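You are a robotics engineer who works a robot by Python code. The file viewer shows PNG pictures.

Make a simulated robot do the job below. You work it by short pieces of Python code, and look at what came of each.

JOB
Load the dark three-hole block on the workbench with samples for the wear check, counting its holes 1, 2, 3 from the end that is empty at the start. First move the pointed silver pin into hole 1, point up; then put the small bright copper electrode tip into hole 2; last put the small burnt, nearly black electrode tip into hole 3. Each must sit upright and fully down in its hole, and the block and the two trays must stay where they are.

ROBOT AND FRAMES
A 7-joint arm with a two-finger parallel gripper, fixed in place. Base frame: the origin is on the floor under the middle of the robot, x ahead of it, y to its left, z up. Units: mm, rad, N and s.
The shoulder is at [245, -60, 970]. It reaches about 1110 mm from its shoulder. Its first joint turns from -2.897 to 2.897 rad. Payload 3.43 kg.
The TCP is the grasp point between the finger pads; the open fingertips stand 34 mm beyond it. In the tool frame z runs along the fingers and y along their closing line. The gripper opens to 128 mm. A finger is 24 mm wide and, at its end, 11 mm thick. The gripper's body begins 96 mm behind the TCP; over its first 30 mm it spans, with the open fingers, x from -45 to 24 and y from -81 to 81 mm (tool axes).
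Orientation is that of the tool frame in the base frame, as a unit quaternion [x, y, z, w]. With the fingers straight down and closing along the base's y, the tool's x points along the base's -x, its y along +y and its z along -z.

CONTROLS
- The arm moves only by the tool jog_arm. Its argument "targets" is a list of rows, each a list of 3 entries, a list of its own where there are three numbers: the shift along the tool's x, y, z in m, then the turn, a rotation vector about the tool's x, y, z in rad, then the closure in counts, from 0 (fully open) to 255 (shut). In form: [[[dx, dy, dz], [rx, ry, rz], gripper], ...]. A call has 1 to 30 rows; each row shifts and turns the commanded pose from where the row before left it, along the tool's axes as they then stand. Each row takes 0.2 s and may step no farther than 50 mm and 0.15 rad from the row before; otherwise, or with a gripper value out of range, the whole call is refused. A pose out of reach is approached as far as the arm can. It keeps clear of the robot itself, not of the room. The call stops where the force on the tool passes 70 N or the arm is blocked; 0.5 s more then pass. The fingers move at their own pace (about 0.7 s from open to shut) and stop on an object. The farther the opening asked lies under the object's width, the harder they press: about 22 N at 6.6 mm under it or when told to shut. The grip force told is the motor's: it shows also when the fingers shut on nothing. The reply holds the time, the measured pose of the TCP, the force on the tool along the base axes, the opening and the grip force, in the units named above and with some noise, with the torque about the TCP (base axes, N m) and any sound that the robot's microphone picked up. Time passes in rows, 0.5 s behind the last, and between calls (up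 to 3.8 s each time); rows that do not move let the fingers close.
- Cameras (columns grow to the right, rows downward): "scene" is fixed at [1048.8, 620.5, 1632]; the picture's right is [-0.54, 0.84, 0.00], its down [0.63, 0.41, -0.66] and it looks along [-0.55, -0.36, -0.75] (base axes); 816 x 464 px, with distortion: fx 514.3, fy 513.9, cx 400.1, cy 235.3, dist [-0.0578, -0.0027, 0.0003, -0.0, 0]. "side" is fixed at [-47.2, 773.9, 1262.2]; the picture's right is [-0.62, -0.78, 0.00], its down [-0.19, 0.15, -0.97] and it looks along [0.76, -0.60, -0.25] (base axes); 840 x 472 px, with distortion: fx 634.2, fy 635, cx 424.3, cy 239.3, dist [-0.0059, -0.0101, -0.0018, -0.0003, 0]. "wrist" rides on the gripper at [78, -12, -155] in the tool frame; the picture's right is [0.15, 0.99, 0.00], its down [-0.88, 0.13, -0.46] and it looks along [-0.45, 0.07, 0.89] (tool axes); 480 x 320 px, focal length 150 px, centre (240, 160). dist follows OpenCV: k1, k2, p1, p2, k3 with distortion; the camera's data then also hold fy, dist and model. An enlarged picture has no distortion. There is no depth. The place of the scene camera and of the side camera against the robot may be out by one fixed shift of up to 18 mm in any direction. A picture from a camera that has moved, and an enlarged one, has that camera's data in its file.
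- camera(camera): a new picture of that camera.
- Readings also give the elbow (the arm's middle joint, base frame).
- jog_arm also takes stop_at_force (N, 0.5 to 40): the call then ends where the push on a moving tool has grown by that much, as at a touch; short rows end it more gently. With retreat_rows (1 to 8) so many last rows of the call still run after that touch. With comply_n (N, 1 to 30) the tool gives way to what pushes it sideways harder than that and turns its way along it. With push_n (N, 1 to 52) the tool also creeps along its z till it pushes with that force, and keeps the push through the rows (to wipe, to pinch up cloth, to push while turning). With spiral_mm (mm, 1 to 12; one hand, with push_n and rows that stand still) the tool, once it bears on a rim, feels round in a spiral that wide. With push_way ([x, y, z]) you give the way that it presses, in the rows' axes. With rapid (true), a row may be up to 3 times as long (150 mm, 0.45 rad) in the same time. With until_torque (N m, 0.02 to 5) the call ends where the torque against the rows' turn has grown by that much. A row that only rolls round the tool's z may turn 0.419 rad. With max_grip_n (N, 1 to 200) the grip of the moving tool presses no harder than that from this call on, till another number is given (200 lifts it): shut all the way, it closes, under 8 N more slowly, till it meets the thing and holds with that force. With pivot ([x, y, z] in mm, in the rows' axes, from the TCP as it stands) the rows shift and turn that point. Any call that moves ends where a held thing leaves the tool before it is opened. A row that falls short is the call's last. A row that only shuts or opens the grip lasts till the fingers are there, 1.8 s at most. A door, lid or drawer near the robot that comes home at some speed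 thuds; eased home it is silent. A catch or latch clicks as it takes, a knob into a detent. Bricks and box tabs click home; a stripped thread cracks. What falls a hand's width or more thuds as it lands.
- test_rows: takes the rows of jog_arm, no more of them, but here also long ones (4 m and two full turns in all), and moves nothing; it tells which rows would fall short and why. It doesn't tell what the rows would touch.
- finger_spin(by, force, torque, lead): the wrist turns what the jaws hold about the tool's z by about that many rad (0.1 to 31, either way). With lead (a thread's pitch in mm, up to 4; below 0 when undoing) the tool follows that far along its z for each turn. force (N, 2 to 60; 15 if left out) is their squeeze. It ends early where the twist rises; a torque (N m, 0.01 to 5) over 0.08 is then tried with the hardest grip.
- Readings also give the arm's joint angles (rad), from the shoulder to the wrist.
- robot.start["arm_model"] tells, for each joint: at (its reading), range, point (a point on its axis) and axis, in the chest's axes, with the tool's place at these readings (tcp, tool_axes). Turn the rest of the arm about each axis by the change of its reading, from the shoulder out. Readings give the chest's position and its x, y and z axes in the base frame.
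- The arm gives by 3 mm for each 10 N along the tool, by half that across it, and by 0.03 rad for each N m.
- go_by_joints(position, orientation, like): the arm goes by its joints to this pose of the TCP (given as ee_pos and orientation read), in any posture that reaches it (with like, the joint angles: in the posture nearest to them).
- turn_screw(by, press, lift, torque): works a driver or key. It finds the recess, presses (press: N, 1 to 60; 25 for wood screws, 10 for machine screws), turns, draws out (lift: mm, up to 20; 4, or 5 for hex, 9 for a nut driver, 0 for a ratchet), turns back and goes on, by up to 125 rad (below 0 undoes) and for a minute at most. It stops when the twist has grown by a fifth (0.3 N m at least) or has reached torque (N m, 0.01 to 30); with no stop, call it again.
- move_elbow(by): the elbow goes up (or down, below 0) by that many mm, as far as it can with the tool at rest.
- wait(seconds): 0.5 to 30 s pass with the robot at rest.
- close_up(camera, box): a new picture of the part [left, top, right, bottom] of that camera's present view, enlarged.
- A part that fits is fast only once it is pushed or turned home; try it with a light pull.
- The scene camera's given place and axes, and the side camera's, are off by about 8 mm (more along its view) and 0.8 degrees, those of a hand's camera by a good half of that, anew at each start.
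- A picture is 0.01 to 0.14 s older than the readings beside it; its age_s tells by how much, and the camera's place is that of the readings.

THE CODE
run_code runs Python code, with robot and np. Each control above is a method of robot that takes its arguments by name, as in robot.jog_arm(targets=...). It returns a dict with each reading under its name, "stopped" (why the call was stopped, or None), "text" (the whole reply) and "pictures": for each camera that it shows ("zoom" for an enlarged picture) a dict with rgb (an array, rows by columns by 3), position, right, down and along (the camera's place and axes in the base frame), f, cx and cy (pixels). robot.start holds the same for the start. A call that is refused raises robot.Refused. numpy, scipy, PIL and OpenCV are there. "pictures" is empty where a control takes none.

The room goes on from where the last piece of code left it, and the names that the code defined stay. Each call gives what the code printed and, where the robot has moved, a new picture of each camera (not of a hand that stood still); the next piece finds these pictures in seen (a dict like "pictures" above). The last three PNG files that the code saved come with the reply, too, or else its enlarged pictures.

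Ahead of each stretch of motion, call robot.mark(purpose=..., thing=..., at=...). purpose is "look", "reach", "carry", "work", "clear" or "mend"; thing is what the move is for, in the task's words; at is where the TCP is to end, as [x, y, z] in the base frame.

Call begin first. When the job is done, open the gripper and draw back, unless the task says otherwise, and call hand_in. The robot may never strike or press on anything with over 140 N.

Request:
begin()

```text
The code runs in /workdir/runs/start0.
time: 0.0
ee_pos: [278.7, 476.2, 1228.3]
orientation: [0.0, 1.0, 0.002, -0.001]
ft_force: [-0.5, -0.3, 1.0]
wrist_torque: [-0.02, -0.01, 0.01]
finger_gap: 128.0
gripper_force: 0.1
joint angles: [-1.66, 0.216, -0.117, 1.265, 0.154, 1.658, 1.393]
elbow: [235.9, 78.2, 1407.1]
chest position: [259.1, -0.2, 966.9]
chest axes: [[0.9999, 0.0004, -0.0136], [-0.0004, 1.0, 0.0], [0.0136, 0.0, 0.9999]]
at 0 s; pictures: scene, wrist, side
```

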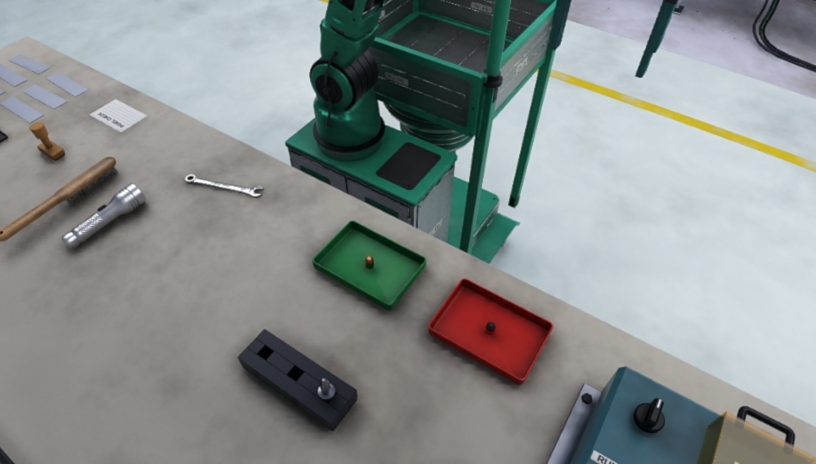

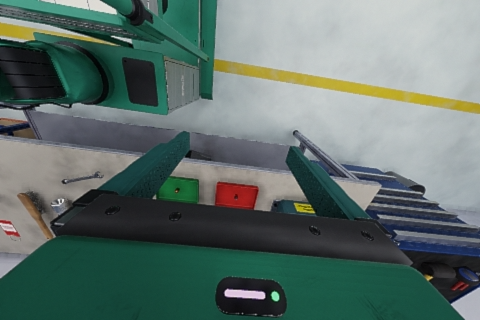

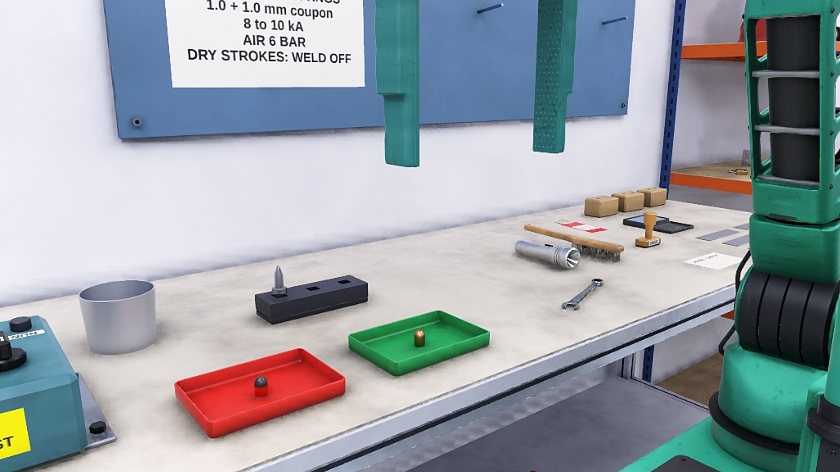

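```python
from PIL import Image
import json
print({k:(v if k not in('pictures',) else None) for k,v in robot.start.items()})
for k,p in robot.start['pictures'].items():
    print(k,{a:b for a,b in p.items() if a!='rgb'})
Z={}
def zoom(name,cam,box):
    r=robot.close_up(camera=cam,box=box)
    p=r['pictures']['zoom']
    Z[name]=p
    Image.fromarray(p['rgb']).save(name+'.png')
    print(name,p['rgb'].shape,{a:b for a,b in p.items() if a!='rgb'})
    return p
zoom('sc_block','scene',[228,320,368,440])
zoom('sd_block','side',[245,250,385,330])
```

```text
{'stopped': None, 'text': 'time: 0.0\nee_pos: [278.7, 476.2, 1228.3]\norientation: [0.0, 1.0, 0.002, -0.001]\nft_force: [-0.5, -0.3, 1.0]\nwrist_torque: [-0.02, -0.01, 0.01]\nfinger_gap: 128.0\ngripper_force: 0.1\njoint angles: [-1.66, 0.216, -0.117, 1.265, 0.154, 1.658, 1.393]\nelbow: [235.9, 78.2, 1407.1]\nchest position: [259.1, -0.2, 966.9]\nchest axes: [[0.9999, 0.0004, -0.0136], [-0.0004, 1.0, 0.0], [0.0136, 0.0, 0.9999]]', 'time': 0.0, 'ee_pos': [278.7, 476.2, 1228.3], 'orientation': [0.0, 1.0, 0.002, -0.001], 'ft_force': [-0.5, -0.3, 1.0], 'wrist_torque': [-0.02, -0.01, 0.01], 'finger_gap': 128.0, 'gripper_force': 0.1, 'joint angles': [-1.66, 0.216, -0.117, 1.265, 0.154, 1.658, 1.393], 'elbow': [235.9, 78.2, 1407.1], 'chest position': [259.1, -0.2, 966.9], 'chest axes': [[0.9999, 0.0004, -0.0136], [-0.0004, 1.0, 0.0], [0.0136, 0.0, 0.9999]], 'pictures': None, 'arm_model': {'at': [-1.65946, 0.21712, -0.11659, 1.26589, 0.15289, 1.65894, 1.39295], 'range': [[-2.86234, 2.86234], [-1.46608, 2.05949], [-2.56563, 2.56563], [0.03491, 2.56563], [-1.46608, 1.46608], [-2.00713, 2.00713], [-3.00197, 3.00197]], 'point': [[-11.2, -60.0, -146.5], [-13.2, -60.0, 3.5], [-17.7, -30.7, 136.9], [-26.6, 78.2, 439.6], [-21.4, 391.1,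 509.2], [-6.5, 475.7, 517.3], [-4.7, 475.8, 447.4]], 'axis': [[0.0136, 0.0, -0.9999], [-0.996, -0.0885, -0.0136], [-0.0324, 0.2146, 0.9762], [-0.9989, 0.0252, -0.0387], [0.0408, 0.0885, -0.9952], [-0.984, 0.1765, -0.0246], [0.0253, 0.0019, -0.9997]], 'slides': [False, False, False, False, False, False, False], 'tcp': [-0.1, 476.2, 266.4], 'tool_axes': [[-0.9997, -0.0003, -0.0253], [-0.0004, 1.0, 0.0019], [0.0253, 0.0019, -0.9997]]}}
scene {'position': array([1048.8,  620.5, 1632. ]), 'right': array([-0.5417,  0.8406,  0.    ]), 'down': array([ 0.6326,  0.4077, -0.6585]), 'along': array([-0.5535, -0.3567, -0.7526]), 'f': 514.3, 'cx': 400.1, 'cy': 235.3, 'fy': 513.9, 'dist': array([-0.0578, -0.0027,  0.0003, -0.    ,  0.    ]), 'model': 'radial', 'age_s': 0.064}
wrist {'position': array([ 201.8,  464.6, 1386. ]), 'right': array([-0.1476,  0.989 ,  0.0042]), 'down': array([0.8813, 0.1296, 0.4545]), 'along': array([ 0.449 ,  0.0708, -0.8908]), 'f': 149.7, 'cx': 240.0, 'cy': 160.0, 'age_s': 0.035}
side {'position': array([ -47.2,  773.9, 1262.2]), 'right': array([-0.6196, -0.7849,  0.    ]), 'down': array([-0.1925,  0.152 , -0.9694]), 'along': array([ 0.7609, -0.6007, -0.2453]), 'f': 634.2, 'cx': 424.3, 'cy': 239.3, 'fy': 635.0, 'dist': array([-0.0059, -0.0101, -0.0018, -0.0003,  0.    ]), 'model': 'radial', 'age_s': 0.097}
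sc_block (459, 816, 3) {'position': array([1048.8,  620.5, 1632. ]), 'right': array([-0.5417,  0.8406,  0.    ]), 'down': array([ 0.6326,  0.4077, -0.6585]), 'along': array([-0.5535, -0.3567, -0.7526]), 'f': 1915.4, 'cx': 793.4, 'cy': -316.4, 'age_s': 0.064}
sd_block (475, 840, 3) {'position': array([ -47.2,  773.9, 1262.2]), 'right': array([-0.6196, -0.7849,  0.    ]), 'down': array([-0.1925,  0.152 , -0.9694]), 'along': array([ 0.7609, -0.6007, -0.2453]), 'f': 3757.8, 'cx': 1068.1, 'cy': -63.7, 'age_s': 0.097}
at 0 s; pictures: sc_block.png, sd_block.png
```

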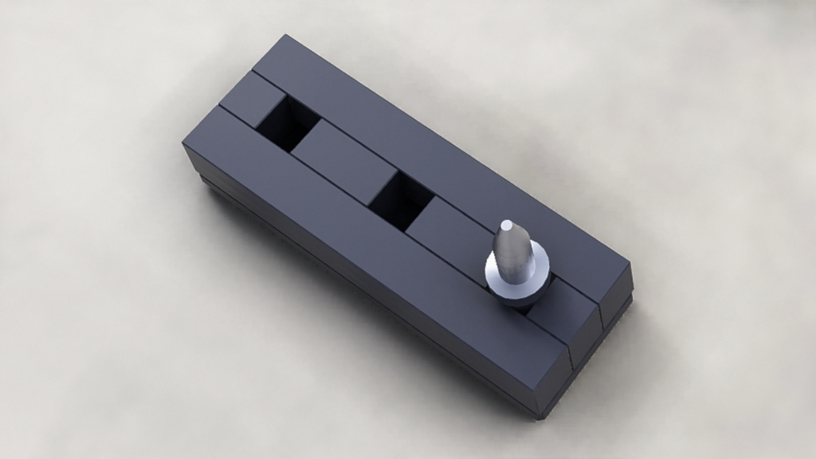

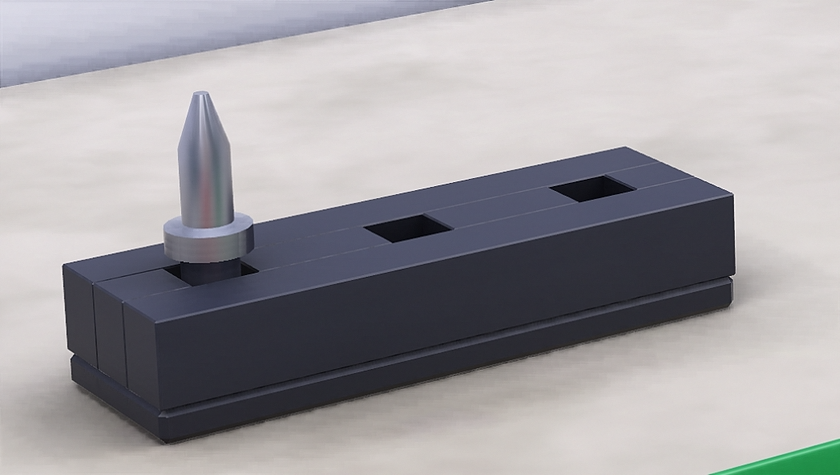

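```python
zoom('sc_green','scene',[302,215,438,315])
zoom('sd_green','side',[345,300,495,385])
zoom('sd_red','side',[170,340,350,442])
```

```text
sc_green (459, 816, 3) {'position': array([1048.8,  620.5, 1632. ]), 'right': array([-0.5417,  0.8406,  0.    ]), 'down': array([ 0.6326,  0.4077, -0.6585]), 'along': array([-0.5535, -0.3567, -0.7526]), 'f': 2351.9, 'cx': 546.2, 'cy': 92.9, 'age_s': 0.064}
sd_green (475, 840, 3) {'position': array([ -47.2,  773.9, 1262.2]), 'right': array([-0.6196, -0.7849,  0.    ]), 'down': array([-0.1925,  0.152 , -0.9694]), 'along': array([ 0.7609, -0.6007, -0.2453]), 'f': 3537.2, 'cx': 443.6, 'cy': -338.5, 'age_s': 0.097}
sd_red (475, 840, 3) {'position': array([ -47.2,  773.9, 1262.2]), 'right': array([-0.6196, -0.7849,  0.    ]), 'down': array([-0.1925,  0.152 , -0.9694]), 'along': array([ 0.7609, -0.6007, -0.2453]), 'f': 2930.8, 'cx': 1181.0, 'cy': -465.5, 'age_s': 0.097}
at 0 s; pictures: sc_green.png, sd_green.png, sd_red.png
```

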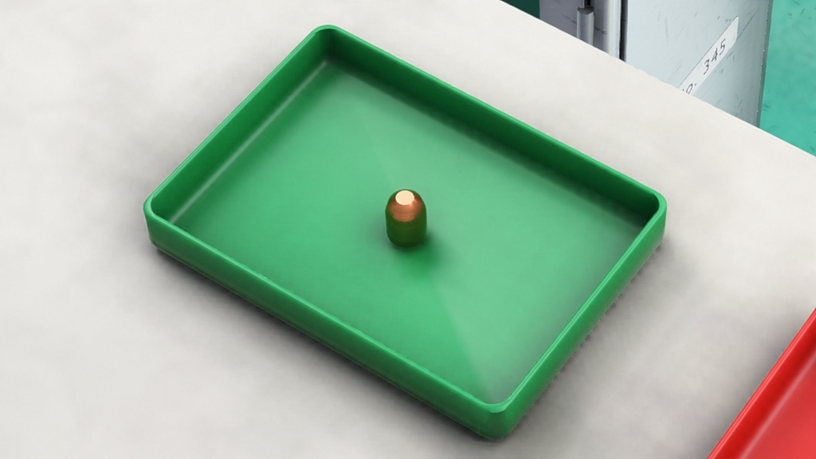

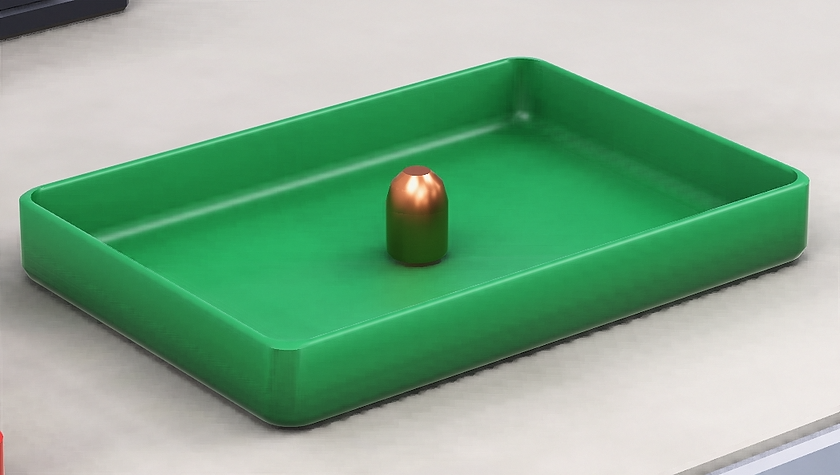

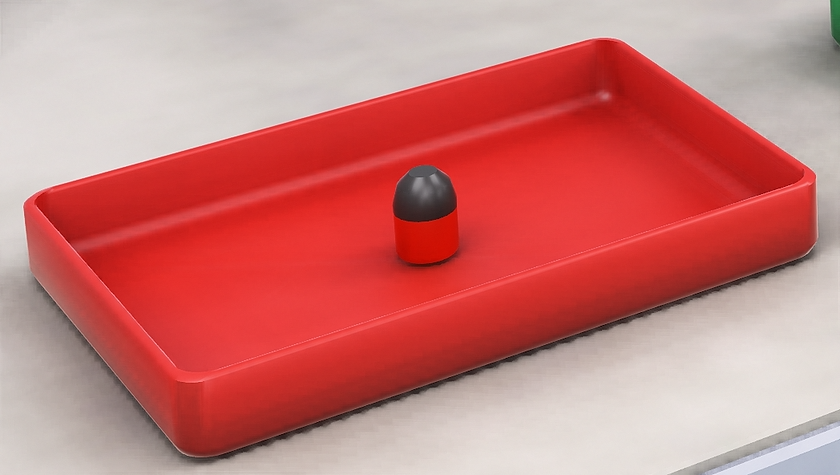

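```python
zoom('sc_red','scene',[420,275,560,385])
zoom('sd_gtip','side',[385,318,455,358])
zoom('sd_rtip','side',[226,366,296,406])
```

```text
sc_red (459, 816, 3) {'position': array([1048.8,  620.5, 1632. ]), 'right': array([-0.5417,  0.8406,  0.    ]), 'down': array([ 0.6326,  0.4077, -0.6585]), 'along': array([-0.5535, -0.3567, -0.7526]), 'f': 2114.7, 'cx': 34.6, 'cy': -163.4, 'age_s': 0.064}
sd_gtip (475, 840, 3) {'position': array([ -47.2,  773.9, 1262.2]), 'right': array([-0.6196, -0.7849,  0.    ]), 'down': array([-0.1925,  0.152 , -0.9694]), 'along': array([ 0.7609, -0.6007, -0.2453]), 'f': 7515.7, 'cx': 470.9, 'cy': -932.6, 'age_s': 0.097}
sd_rtip (475, 840, 3) {'position': array([ -47.2,  773.9, 1262.2]), 'right': array([-0.6196, -0.7849,  0.    ]), 'down': array([-0.1925,  0.152 , -0.9694]), 'along': array([ 0.7609, -0.6007, -0.2453]), 'f': 7469.8, 'cx': 2345.9, 'cy': -1493.0, 'age_s': 0.097}
at 0 s; pictures: sc_red.png, sd_gtip.png, sd_rtip.png
```

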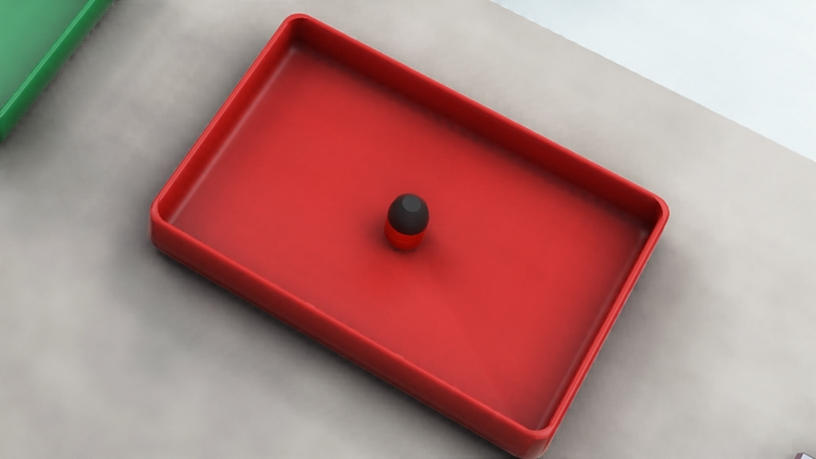

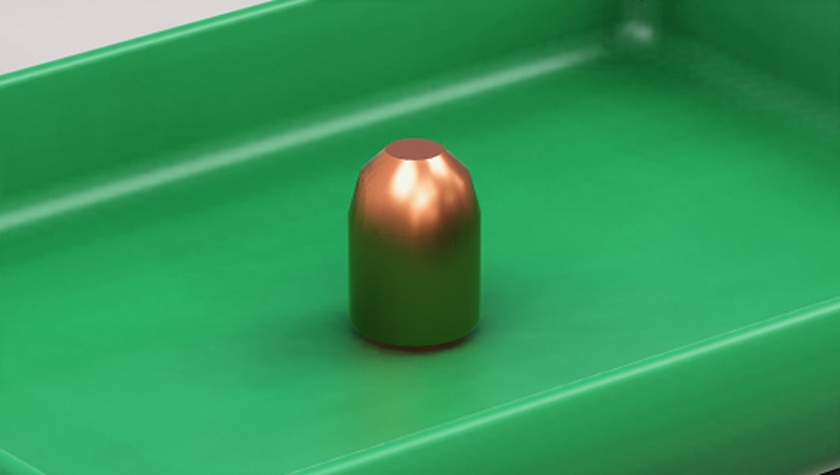

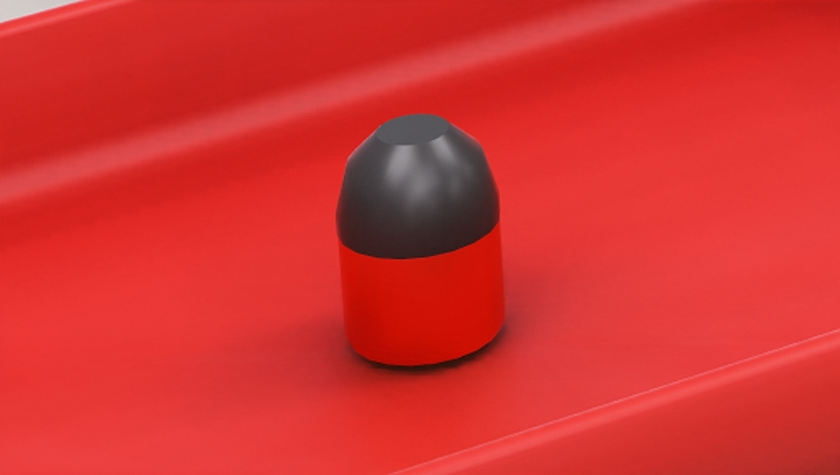

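```python
def ray(p,uv):
    d=p['along']+p['right']*(uv[0]-p['cx'])/p['f']+p['down']*(uv[1]-p['cy'])/p.get('fy',p['f'])
    return np.array(p['position'],float),d/np.linalg.norm(d)
def tri(*rs):
    A=np.zeros((3,3));b=np.zeros(3)
    for o,d in rs:
        M=np.eye(3)-np.outer(d,d);A+=M;b+=M@o
    x=np.linalg.solve(A,b)
    return x,[round(float(np.linalg.norm(np.cross(x-o,d))),2) for o,d in rs]
def proj(p,X):
    v=np.array(X)-p['position'];z=v@p['along']
    return np.array([p['cx']+p['f']*(v@p['right'])/z,p['cy']+p.get('fy',p['f'])*(v@p['down'])/z])
np.set_printoptions(precision=2,suppress=True)
obs={
'A':[('sc_block',(286,34)),('sd_block',(734,194))],
'B':[('sc_block',(182,143)),('sd_block',(627,146))],
'C':[('sc_block',(536,391)),('sd_block',(62,264))],
'D':[('sc_block',(631,262)),('sd_block',(157,323))],
'h1A':[('sc_block',(288,94)),('sd_block',(637,189))],
'h1B':[('sc_block',(256,129)),('sd_block',(604,174))],
'h1C':[('sc_block',(290,153)),('sd_block',(549,187))],
'h1D':[('sc_block',(322,118)),('sd_block',(581,203))],
'h2A':[('sc_block',(400,170)),('sd_block',(455,229))],
'h2B':[('sc_block',(368,206)),('sd_block',(423,213))],
'h2C':[('sc_block',(404,232)),('sd_block',(363,226))],
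'h2D':[('sc_block',(436,195)),('sd_block',(392,243))],
'pin':[('sc_block',(506.5,225)),('sd_block',(201,93))],
'gtip':[('sc_green',(404,197)),('sd_gtip',(414,149))],
'rtip':[('sc_red',(411,203)),('sd_rtip',(413,129))],
}
P={}
for k,o in obs.items():
    P[k],e=tri(*[ray(Z[n],uv) for n,uv in o]);print(k,P[k],e)
zoom('sd_fing','side',[360,30,610,175])
zoom('sc_fing','scene',[610,0,750,85])
zoom('sd_pin','side',[244,260,314,300])
```

```text
A [812.41 215.35 928.9 ] [1.25, 1.25]
B [872.32 214.07 928.1 ] [1.05, 1.05]
C [873.67 393.51 928.06] [1.4, 1.4]
D [814.21 393.71 928.36] [1.32, 1.32]
h1A [832.89 235.21 928.97] [0.98, 0.98]
h1B [851.59 234.88 928.61] [0.85, 0.85]
h1C [851.85 253.31 928.16] [0.64, 0.64]
h1D [833.25 253.77 928.33] [0.77, 0.77]
h2A [833.45 294.84 928.63] [0.05, 0.05]
h2B [852.1 294.4 928.4] [0.1, 0.1]
h2C [852.63 313.11 928.2 ] [0.13, 0.13]
h2D [834.   313.94 928.52] [0.08, 0.08]
pin [843.89 363.63 977.73] [0.79, 0.79]
gtip [602.81 268.42 923.57] [0.83, 0.83]
rtip [605.78 506.13 923.28] [2.87, 2.87]
sd_fing (475, 840, 3) {'position': array([ -47.2,  773.9, 1262.2]), 'right': array([-0.62, -0.78,  0.  ]), 'down': array([-0.19,  0.15, -0.97]), 'along': array([ 0.76, -0.6 , -0.25]), 'f': 2078.7, 'cx': 220.7, 'cy': 684.6, 'age_s': 0.097}
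sc_fing (459, 816, 3) {'position': array([1048.8,  620.5, 1632. ]), 'right': array([-0.54,  0.84,  0.  ]), 'down': array([ 0.63,  0.41, -0.66]), 'along': array([-0.55, -0.36, -0.75]), 'f': 2520.6, 'cx': -1011.7, 'cy': 1208.0, 'age_s': 0.064}
sd_pin (475, 840, 3) {'position': array([ -47.2,  773.9, 1262.2]), 'right': array([-0.62, -0.78,  0.  ]), 'down': array([-0.19,  0.15, -0.97]), 'along': array([ 0.76, -0.6 , -0.25]), 'f': 7515.7, 'cx': 2142.3, 'cy': -245.6, 'age_s': 0.097}
at 0 s; pictures: sd_fing.png, sc_fing.png, sd_pin.png
```

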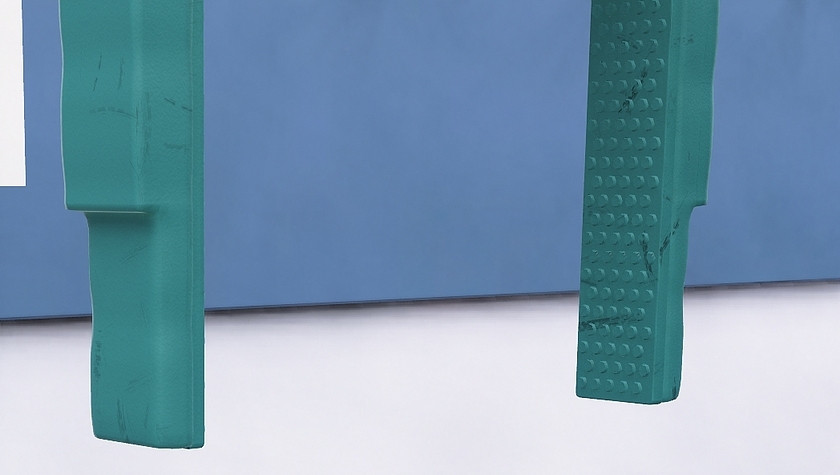

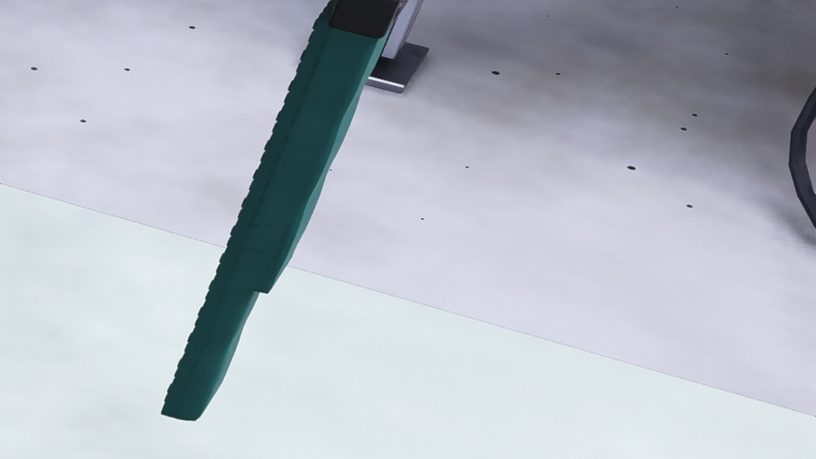

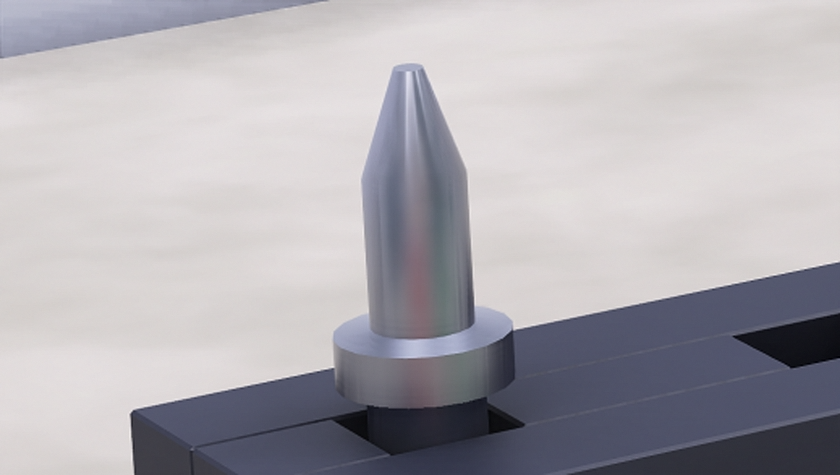

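```python
from scipy.spatial.transform import Rotation as Rot
st=robot.start
def pose(r): return np.array(r['ee_pos'],float),Rot.from_quat(r['orientation']).as_matrix()
p0,R0=pose(st)
for sy in (1,-1):
  for sx in (1,-1):
    X=p0+R0@np.array([12*sx,64*sy,34])
    print(sx,sy,X,proj(Z['sd_fing'],X),proj(Z['sc_fing'],X),proj(st['pictures']['wrist'],X))
zoom('w0_trays','wrist',[150,155,270,235])
zoom('w0_fl','wrist',[140,115,220,168])
zoom('w0_fr','wrist',[260,125,340,178])
r=robot.camera(camera='wrist');print(r['text'])
```

```text
1 1 [ 266.63  540.34 1194.58] [162.25 525.08] [124.12 444.73] [287.12 145.36]
-1 1 [ 290.63  540.34 1194.53] [ 90.16 509.16] [101.33 481.05] [282.3  160.75]
1 -1 [ 266.63  412.34 1194.07] [613.58 467.7 ] [-262.49  330.55] [192.69 131.89]
-1 -1 [ 290.63  412.34 1194.02] [536.   456.41] [-290.23  363.  ] [192.6  148.63]
w0_trays (320, 480, 3) {'position': array([ 201.8,  464.6, 1386. ]), 'right': array([-0.15,  0.99,  0.  ]), 'down': array([0.88, 0.13, 0.45]), 'along': array([ 0.45,  0.07, -0.89]), 'f': 599.0, 'cx': 360.0, 'cy': 20.0, 'age_s': 0.035}
w0_fl (320, 480, 3) {'position': array([ 201.8,  464.6, 1386. ]), 'right': array([-0.15,  0.99,  0.  ]), 'down': array([0.88, 0.13, 0.45]), 'along': array([ 0.45,  0.07, -0.89]), 'f': 898.5, 'cx': 600.0, 'cy': 271.0, 'age_s': 0.035}
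w0_fr (320, 480, 3) {'position': array([ 201.8,  464.6, 1386. ]), 'right': array([-0.15,  0.99,  0.  ]), 'down': array([0.88, 0.13, 0.45]), 'along': array([ 0.45,  0.07, -0.89]), 'f': 898.5, 'cx': -120.0, 'cy': 211.0, 'age_s': 0.035}
taken
at 0 s; pictures: w0_trays.png, w0_fl.png, w0_fr.png
```

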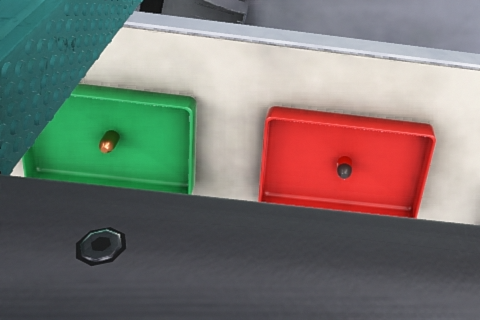

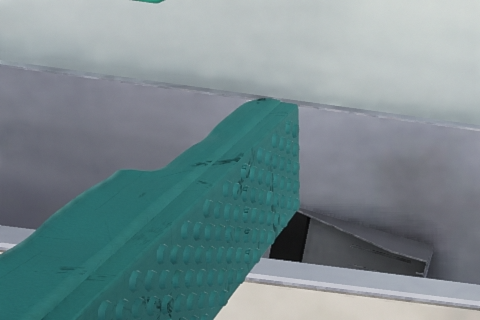

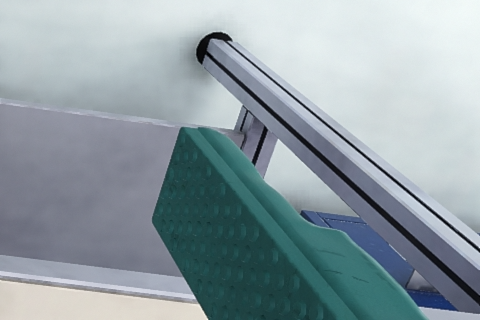

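```python
from scipy.optimize import least_squares
def camkind(n): return {'sc':0,'sd':1}.get(n[:2],2)
def corr(p,k,c):
    # c: camera parameters
    M=np.stack([p['right'],p['down'],p['along']],1)
    U,_,Vt=np.linalg.svd(M);M=U@Vt
    d=c[6*k:6*k+6]
    pos=p['position']+M@d[:3]+(c[18:21] if k<2 else 0)
    M2=M@Rot.from_rotvec(d[3:]).as_matrix()
    return dict(position=pos,right=M2[:,0],down=M2[:,1],along=M2[:,2],f=p['f'],cx=p['cx'],cy=p['cy'])
obs['gtip'].append(('w0_trays',(105.5,148)))
obs['rtip'].append(('w0_trays',(344.5,173)))
# finger observations: (picture, uv, tcp, R, gap, sx, sy)
fobs=[('sd_fing',(657,403),p0,R0,128,1,-1),('sd_fing',(577,396),p0,R0,128,-1,-1),('sd_fing',(204,446),p0,R0,128,1,1),
('sc_fing',(161,413),p0,R0,128,-1,1),
('w0_fl',(298,104),p0,R0,128,1,-1),('w0_fl',(299,209),p0,R0,128,-1,-1),('w0_fr',(181,127),p0,R0,128,1,1),('w0_fr',(152,220),p0,R0,128,-1,1)]
def BA(verbose=True):
    global C,P,G
    names=list(obs)
    x0=np.concatenate([np.zeros(24)]+[P[n] if n in P else tri(*[ray(Z[a],uv) for a,uv in obs[n]])[0] for n in names])
    sig=np.array([6,6,10,.01,.01,.01]*2+[3.5,3.5,7,.006,.006,.006]+[9,9,9]+[1.5,1,1])
    flat=[n for n in names if n in 'ABCD' or n[0]=='h']
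    def res(x,lab=False):
        c=x[:24];pts=dict(zip(names,x[24:].reshape(-1,3)))
        r=list(c/sig);L=[];cams={}
        def cam(n):
            if n not in cams: cams[n]=corr(Z[n],camkind(n),c)
            return cams[n]
        for n in names:
            for a,uv in obs[n]:
                q=cam(a);e=proj(q,pts[n])-uv;dist=np.linalg.norm(pts[n]-q['position'])
                s=np.hypot(1.0,0.25*q['f']/dist);r+=list(e/s);L.append((n,a,e,e*dist/q['f']))
        for a,uv,t,R,g,sx,sy in fobs:
            q=cam(a);X=t+R@np.array([sx*(12+c[22]),sy*(g/2+c[21]),34+c[23]])
            e=proj(q,X)-uv;dist=np.linalg.norm(X-q['position'])
            s=np.hypot(1.5,0.5*q['f']/dist);r+=list(e/s);L.append((f'f{sx}{sy}',a,e,e*dist/q['f']))
        zz=np.array([pts[n][2] for n in flat]);r+=list((zz-zz.mean())/0.2)
        r.append((pts['gtip'][2]-pts['rtip'][2])/1.0)
        return L if lab else np.array(r)
    s=least_squares(res,x0,x_scale=np.concatenate([sig,np.ones(3*len(names))]))
    C=s.x[:24];cov=np.linalg.inv(s.jac.T@s.jac);sd=np.sqrt(np.diag(cov))
    for i,n in enumerate(names):
        P[n]=s.x[24+3*i:27+3*i]
        print(n,P[n],'+-',sd[24+3*i:27+3*i])
    print('cost',s.cost)
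    for k in range(3):print(k,C[6*k:6*k+3],np.degrees(C[6*k+3:6*k+6]))
    print(C[18:])
    if verbose:
        for l in res(s.x,True):
            if np.abs(l[3]).max()>0.5:print(l)
BA()
```

```text
A [824.53 222.73 914.37] +- [5.35 3.05 3.53]
B [883.67 222.52 914.34] +- [5.87 3.19 3.56]
C [883.22 401.07 914.39] +- [5.67 2.31 3.56]
D [824.48 400.5  914.33] +- [5.15 2.12 3.52]
h1A [844.65 242.77 914.44] +- [5.5  2.95 3.54]
h1B [863.09 242.79 914.41] +- [5.66 3.   3.55]
h1C [863.12 261.27 914.33] +- [5.63 2.87 3.55]
h1D [844.75 261.45 914.32] +- [5.47 2.83 3.54]
h2A [844.62 302.19 914.41] +- [5.42 2.58 3.54]
h2B [863.03 302.1  914.4 ] +- [5.59 2.63 3.55]
h2C [863.34 320.78 914.36] +- [5.57 2.53 3.55]
h2D [844.97 321.34 914.38] +- [5.41 2.48 3.54]
pin [854.34 370.97 964.14] +- [5.41 2.28 3.2 ]
gtip [616.35 271.95 906.62] +- [3.55 2.27 3.16]
rtip [616.41 509.85 906.78] +- [3.33 1.44 3.12]
cost 8.872328520433086
0 [-2.84  1.36  7.31] [-0.54 -0.2  -0.82]
1 [-3.12  3.64 -3.84] [ 0.29 -0.28 -0.19]
2 [ 0.23 -1.28  8.38] [ 0.06 -0.17  0.37]
[  2.52   2.4  -13.66   1.08  -0.08  -0.37]
at 0 s; pictures: none, as the robot has not moved
```

```python
RD=np.diag([-1.,1,-1])
def cnt(mm): return int(round(np.clip(255*(1-mm/128),0,255)))
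def profile(L,vmax=45,acc=14):
    # distances at row ends, trapezoid
    n=1
    while True:
        v=np.minimum(vmax,acc*np.minimum(np.arange(n)+.6,n-np.arange(n)-.4))
        if v.sum()>=L: break
        n+=1
    return np.cumsum(v)*L/v.sum()
def along_path(pts,vmax=45,acc=14):
    pts=np.array(pts,float);s=np.r_[0,np.cumsum(np.linalg.norm(np.diff(pts,axis=0),axis=1))]
    d=profile(s[-1],vmax,acc)
    return np.stack([np.interp(d,s,pts[:,i]) for i in range(3)],1)
def mkrows(start,R,pts,g0,g1=None,rot=None):
    rows=[];prev=np.array(start,float);n=len(pts);R=R.copy()
    rv=np.zeros(3) if rot is None else np.array(rot)/n
    for i,p in enumerate(pts):
        g=g0 if g1 is None else g0+(g1-g0)*min(1,(i+1)/max(1,n*0.6))
        rows.append([[float(a) for a in R.T@(p-prev)/1000],[float(a) for a in rv],int(round(g))]);prev=p
        R=R@Rot.from_rotvec(rv).as_matrix()
    return rows
LOG=[]
def jog(rows,**k):
    global last
    last=robot.jog_arm(targets=rows,**k);LOG.append(last);print(last['text']);return last
tgt=np.array([854,371,1030.])
rows=mkrows(p0,R0,along_path([p0,tgt]),0,cnt(40))
print(len(rows));print(robot.test_rows(targets=rows)['text'])
```

```text
17
every row is in reach
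at 0 s; pictures: scene, wrist, side
```

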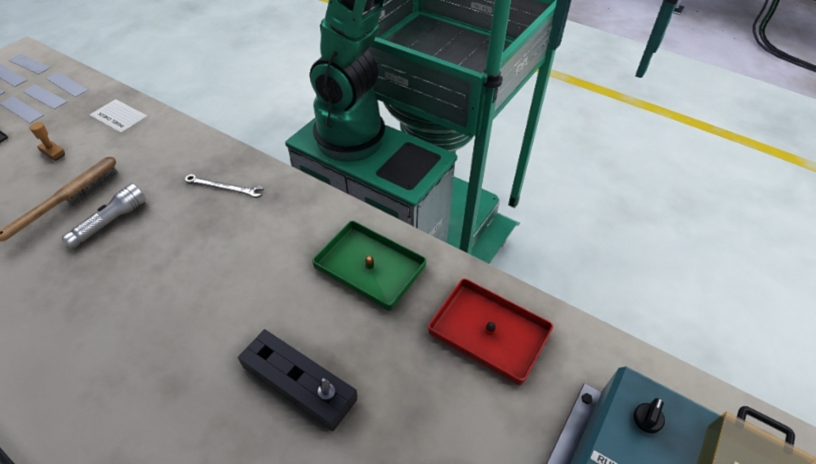

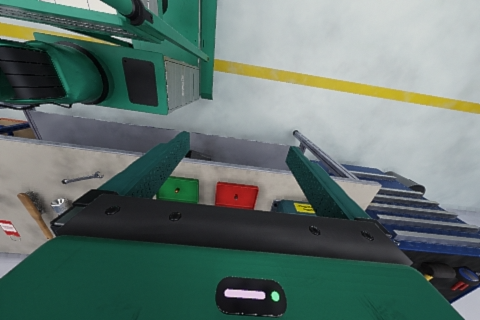

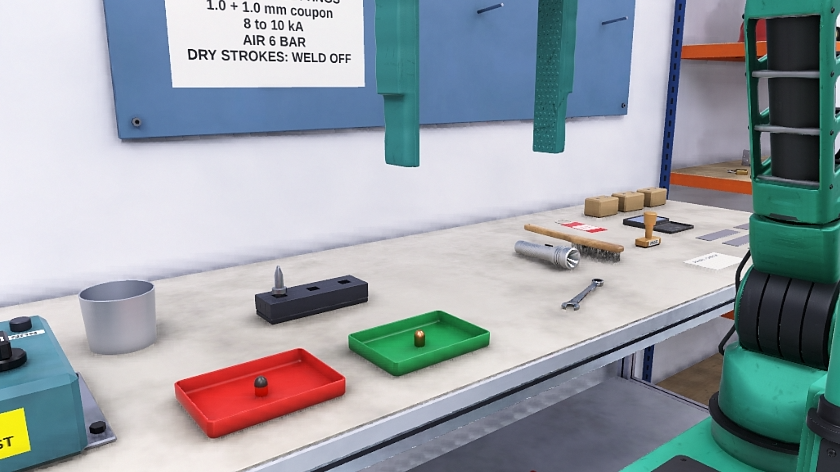

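```python
robot.mark(purpose='reach',thing='pointed silver pin',at=[854,371,964])
jog(rows);cmd=tgt.copy()
p1,R1=pose(last)
zoom('w1_pin','wrist',[190,95,290,162])
zoom('sd1','side',[215,215,365,300])
zoom('sc1','scene',[250,320,400,420])
```

```text
time: 3.9
ee_pos: [854.9, 368.9, 1034.2]
orientation: [-0.001, 1.0, 0.001, 0.0]
ft_force: [-0.9, 0.3, 0.0]
wrist_torque: [-0.04, -0.01, 0.01]
finger_gap: 38.9
gripper_force: 0.2
joint angles: [-0.625, 0.7, -0.028, 0.962, -0.126, 1.47, 0.726]
elbow: [512.1, 131.7, 1290.8]
joints allow a turn about the tool's z of: [3.665, -4.887]
chest position: [258.9, -0.1, 966.8]
chest axes: [[0.9999, 0.0003, -0.0138], [-0.0003, 1.0, -0.0001], [0.0138, 0.0001, 0.9999]]
w1_pin (320, 480, 3) {'position': array([ 778.3,  357.3, 1190.2]), 'right': array([-0.15,  0.99,  0.  ]), 'down': array([0.88, 0.13, 0.45]), 'along': array([ 0.45,  0.07, -0.89]), 'f': 715.2, 'cx': 240.0, 'cy': 310.4, 'age_s': 0.023}
sd1 (475, 840, 3) {'position': array([ -47.2,  773.9, 1262.2]), 'right': array([-0.62, -0.78,  0.  ]), 'down': array([-0.19,  0.15, -0.97]), 'along': array([ 0.76, -0.6 , -0.25]), 'f': 3537.2, 'cx': 1169.3, 'cy': 135.1, 'age_s': 0.052}
sc1 (459, 816, 3) {'position': array([1048.8,  620.5, 1632. ]), 'right': array([-0.54,  0.84,  0.  ]), 'down': array([ 0.63,  0.41, -0.66]), 'along': array([-0.55, -0.36, -0.75]), 'f': 2307.8, 'cx': 749.2, 'cy': -380.8, 'age_s': 0.085}
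at 4 s; pictures: scene, wrist, side, w1_pin.png, sd1.png, sc1.png
```

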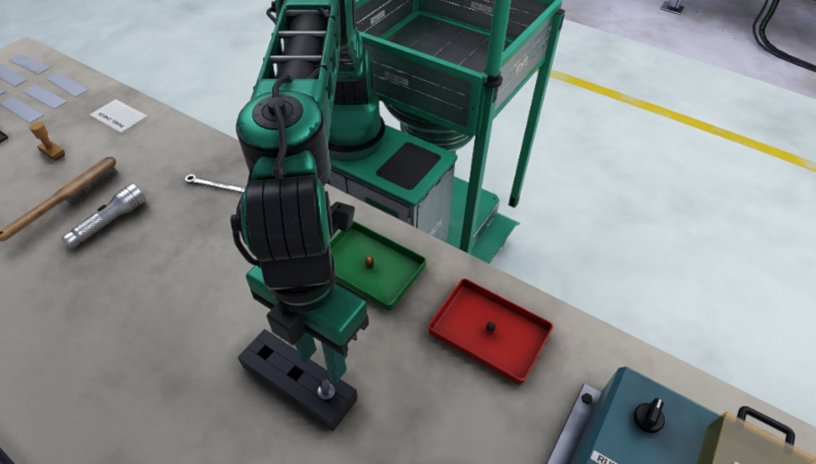

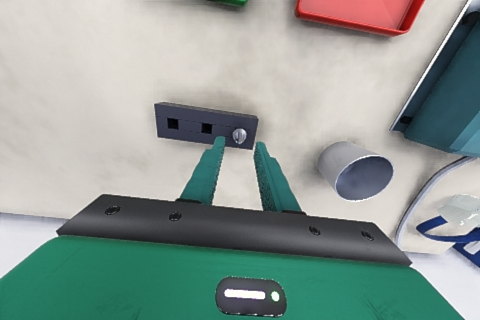

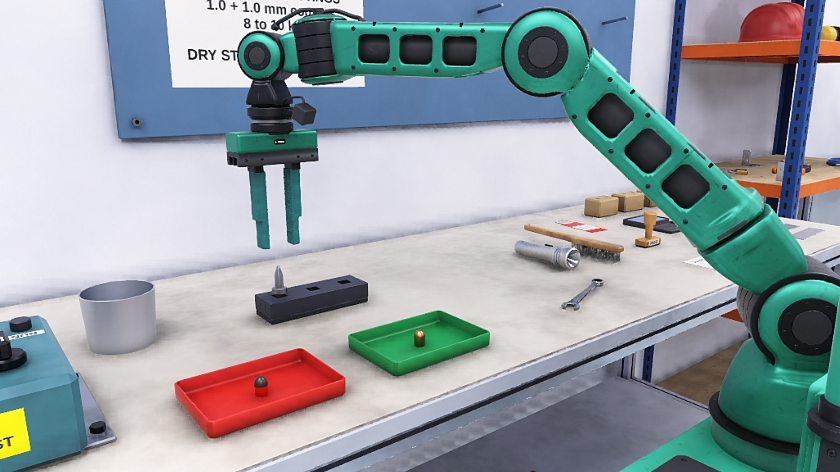

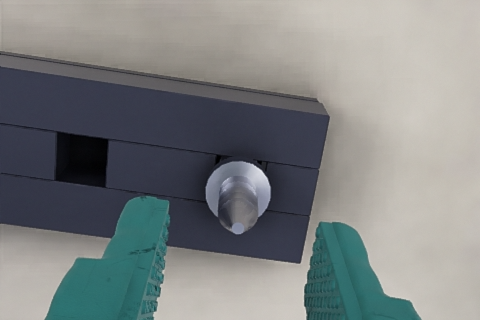

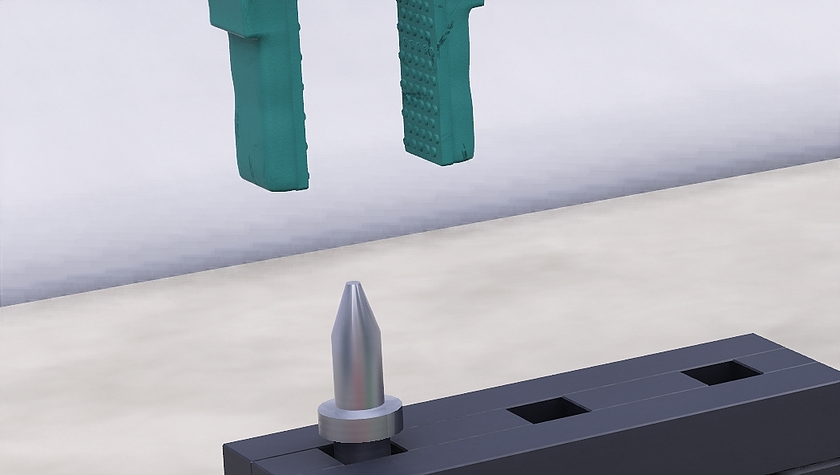

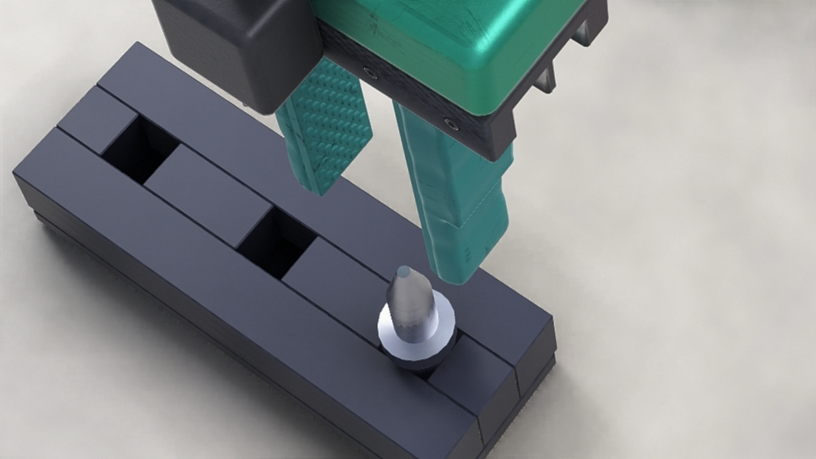

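```python
def zoom2(name,cam,box,s=2,gamma=1.0):
    r=robot.close_up(camera=cam,box=box);p=r['pictures']['zoom'];Z[name]=p
    a=(255*(p['rgb']/255.)**gamma).astype(np.uint8)
    im=Image.fromarray(a);im.resize((im.width*s,im.height*s),Image.BICUBIC).save(name+'.png')
    print(name,p['position'],p['f'],p['cx'],p['cy'])
    return p
zoom2('w1_a','wrist',[148,95,228,148],2,0.6)
zoom2('w1_b','wrist',[198,110,278,163],2,0.8)
zoom2('sd1_f','side',[240,225,320,270],1)
```

```text
w1_a [ 778.3  357.3 1190.2] 898.5 552.0 391.0
w1_b [ 778.3  357.3 1190.2] 898.5 252.0 301.0
sd1_f [ -47.2  773.9 1262.2] 6652.4 1934.1 150.4
at 4 s; pictures: w1_a.png, w1_b.png, sd1_f.png
```

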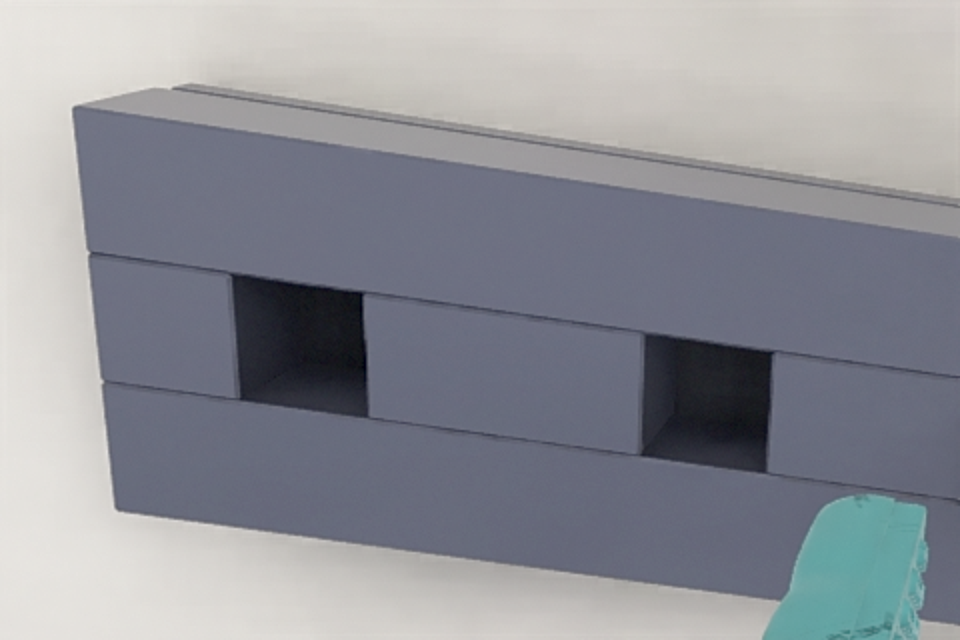

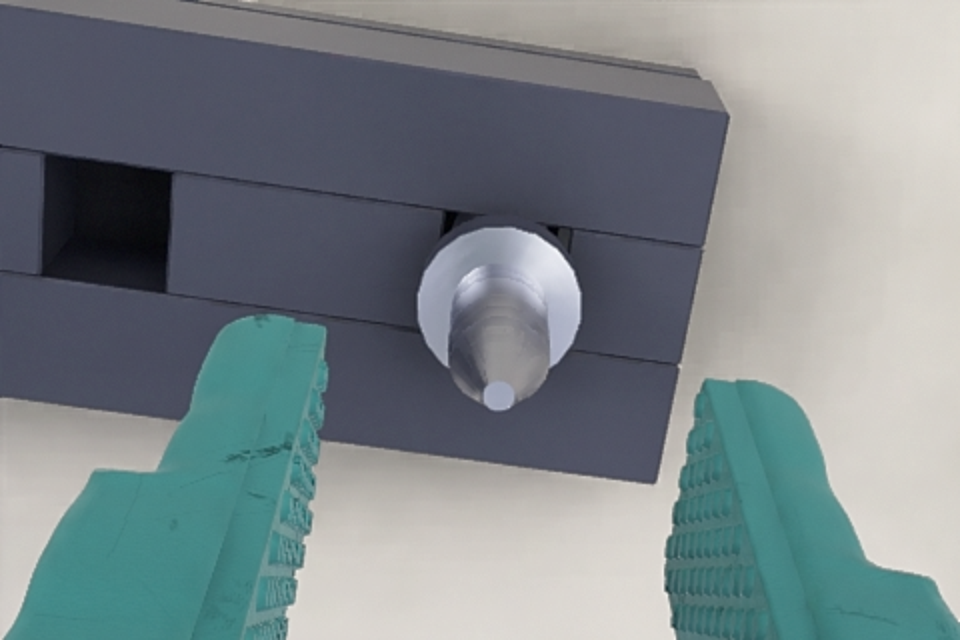

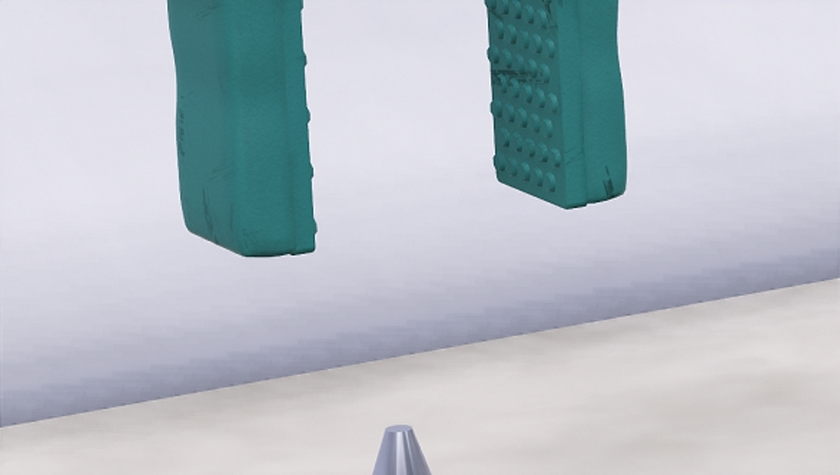

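```python
def add(n,a,uv,s=2): obs.setdefault(n,[]).append((a,(uv[0]/s,uv[1]/s)))
for n,uv in dict(A=(73,106),B=(116,511),h1A=(231,273),h1B=(239,399),h1C=(369,417),h1D=(364,292),h2A=(643,333),h2B=(640,455),h2C=(767,473),h2D=(774,351)).items(): add(n,'w1_a',uv)
for n,uv in dict(D=(729,114),C=(657,484),pin=(499,395)).items(): add(n,'w1_b',uv)
fobs+= [('w1_b',(326/2,326/2),p1,R1,38.9,1,-1),('w1_b',(705/2,379/2),p1,R1,38.9,1,1),
('sd1_f',(315,251),p1,R1,38.9,1,1),('sd1_f',(566,209),p1,R1,38.9,1,-1),('sd1_f',(497,180),p1,R1,38.9,-1,-1),
('sc1',(322,196),p1,R1,38.9,-1,-1),('sc1',(373,136),p1,R1,38.9,1,-1),('sc1',(431,268),p1,R1,38.9,-1,1)]
BA()
H1=np.mean([P['h1'+c] for c in 'ABCD'],0);H2=np.mean([P['h2'+c] for c in 'ABCD'],0);print(H1,H2,2*H2-H1)
def cam(n): return corr(Z[n],camkind(n),C)
def onz(n,uv,z):
    o,d=ray(cam(n),uv);return o+d*(z-o[2])/d[2]
def onvert(n,uv,xy):
    o,d=ray(cam(n),uv);t=((np.array(xy[:2])-o[:2])@d[:2])/(d[:2]@d[:2]);return o+d*t
print('table',onvert('sd_block',(165,445),P['D']),'plate',onvert('sd_block',(162,411),P['D']))
print('h1 floor',tri(ray(cam('w1_a'),(303/2,366/2)),(P['h1B'],np.array([0,0,1.]))))
print('h2 floor',tri(ray(cam('w1_a'),(673/2,419/2)),(P['h2B'],np.array([0,0,1.]))))
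for nm,uv in dict(top=(407,67),coneL=(361,180),coneR=(467,170),baseL=(370,328),baseR=(475,320),colTL=(333,338),colTR=(513,325),colBL=(336,388),colBR=(515,377),shL=(367,420),shR=(488,415)).items(): print(nm,onvert('sd_pin',uv,P['pin']))
for nm,uv in dict(top=(414,149),sL=(348,215),sR=(481,215),bL=(350,325),bR=(480,325),mL=(358,175),mR=(471,175)).items(): print('g',nm,onvert('sd_gtip',uv,P['gtip']))
for nm,uv in dict(top=(413,129),sL=(337,232),sR=(500,218),bL=(345,338),bR=(507,322)).items(): print('r',nm,onvert('sd_rtip',uv,P['rtip']))
```

```text
A [830.93 220.61 915.9 ] +- [0.45 0.57 1.08]
B [890.51 220.29 915.94] +- [0.52 0.56 1.09]
C [890.56 399.59 915.98] +- [0.39 0.32 1.08]
D [831.33 399.18 915.85] +- [0.37 0.33 1.07]
h1A [851.18 240.7  915.99] +- [0.45 0.52 1.08]
h1B [869.86 240.57 915.99] +- [0.47 0.52 1.08]
h1C [869.9  259.41 915.9 ] +- [0.45 0.48 1.08]
h1D [851.27 259.56 915.87] +- [0.43 0.48 1.08]
h2A [851.35 300.29 915.96] +- [0.4  0.4  1.08]
h2B [869.95 300.24 915.97] +- [0.42 0.4  1.08]
h2C [870.15 319.23 915.95] +- [0.41 0.38 1.08]
h2D [851.5  319.57 915.93] +- [0.39 0.38 1.08]
pin [860.88 369.5  965.87] +- [0.35 0.3  1.09]
gtip [621.37 270.01 906.88] +- [0.51 0.54 1.12]
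rtip [621.62 509.19 907.01] +- [0.53 0.5  1.11]
cost 16.89970596535792
0 [-4.66  1.98  0.16] [-0.54 -0.22 -0.71]
1 [-1.99  5.6  -6.59] [ 0.54 -0.37  0.04]
2 [ 1.   -2.36  8.27] [-0.34 -0.34  0.3 ]
[  4.7    1.6  -13.94   0.94  -0.12  -0.42]
('C', 'sc_block', array([-1.33, -0.02]), array([-0.52, -0.01]))
('rtip', 'w0_trays', array([-0.6 ,  0.85]), array([-0.63,  0.89]))
('f-1-1', 'w0_fl', array([ 0.79, -2.34]), array([ 0.18, -0.55]))
('f-11', 'sc1', array([1.62, 2.43]), array([0.48, 0.72]))
[860.55 250.06 915.94] [860.74 309.83 915.95] [860.92 369.61 915.96]
table [831.25 398.99 881.7 ] plate [831.34 399.19 891.21]
h1 floor (array([870.19, 240.83, 893.55]), [0.43, 0.43])
h2 floor (array([870.12, 300.5 , 895.24]), [0.31, 0.31])
top [860.98 369.72 966.09]
coneL [863.77 376.   950.79]
coneR [858.01 363.3  951.17]
baseL [863.77 376.   929.93]
baseR [858.04 363.37 929.98]
colTL [865.72 380.53 928.93]
colTR [855.9  358.87 928.91]
colBL [865.73 380.54 921.84]
colBR [855.95 358.98 921.51]
shL [864.22 377.04 916.96]
shR [857.62 362.46 916.37]
g top [621.42 270.09 906.78]
g sL [626.19 276.43 898.43]
g sR [616.51 263.79 898.33]
g bL [626.09 276.31 884.29]
g bR [616.6 263.9 884.2]
g mL [625.46 275.45 903.52]
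g mR [617.25 264.72 903.44]
r top [621.61 509.16 907.08]
r sL [624.58 516.68 896.89]
r sR [618.54 501.86 896.22]
r bL [624.57 516.64 885.15]
r bR [618.54 501.84 884.65]
at 4 s; pictures: none, as the robot has not moved
```

```python
tgt=np.array([860.9,369.5,966.])
robot.mark(purpose='reach',thing='pointed silver pin',at=tgt.tolist())
p,R=pose(last)
rows=mkrows(p,RD,along_path([p,[860.9,369.5,1000],tgt],vmax=20,acc=8),cnt(40))
jog(rows)
p2,R2=pose(last)
zoom2('w2','wrist',[198,110,278,163],2,0.8)
zoom2('sd2','side',[235,252,325,303],1)
```

```text
time: 6.2
ee_pos: [857.9, 371.4, 966.0]
orientation: [-0.001, 1.0, 0.002, 0.0]
ft_force: [-0.2, -0.1, 0.3]
wrist_torque: [0.05, -0.01, -0.03]
finger_gap: 38.9
gripper_force: 0.1
joint angles: [-0.637, 0.728, -0.052, 1.08, -0.119, 1.319, 0.71]
elbow: [514.0, 138.6, 1283.2]
joints allow a turn about the tool's z of: [3.84, -5.061]
chest position: [258.9, -0.2, 966.8]
chest axes: [[0.9999, 0.0003, -0.0138], [-0.0003, 1.0, 0.0], [0.0138, 0.0, 0.9999]]
w2 [ 780.8  359.4 1120.7] 898.5 252.0 301.0
sd2 [ -47.2  773.9 1262.2] 5889.7 1760.9 -118.0
at 6 s; pictures: scene, wrist, side, w2.png, sd2.png
```

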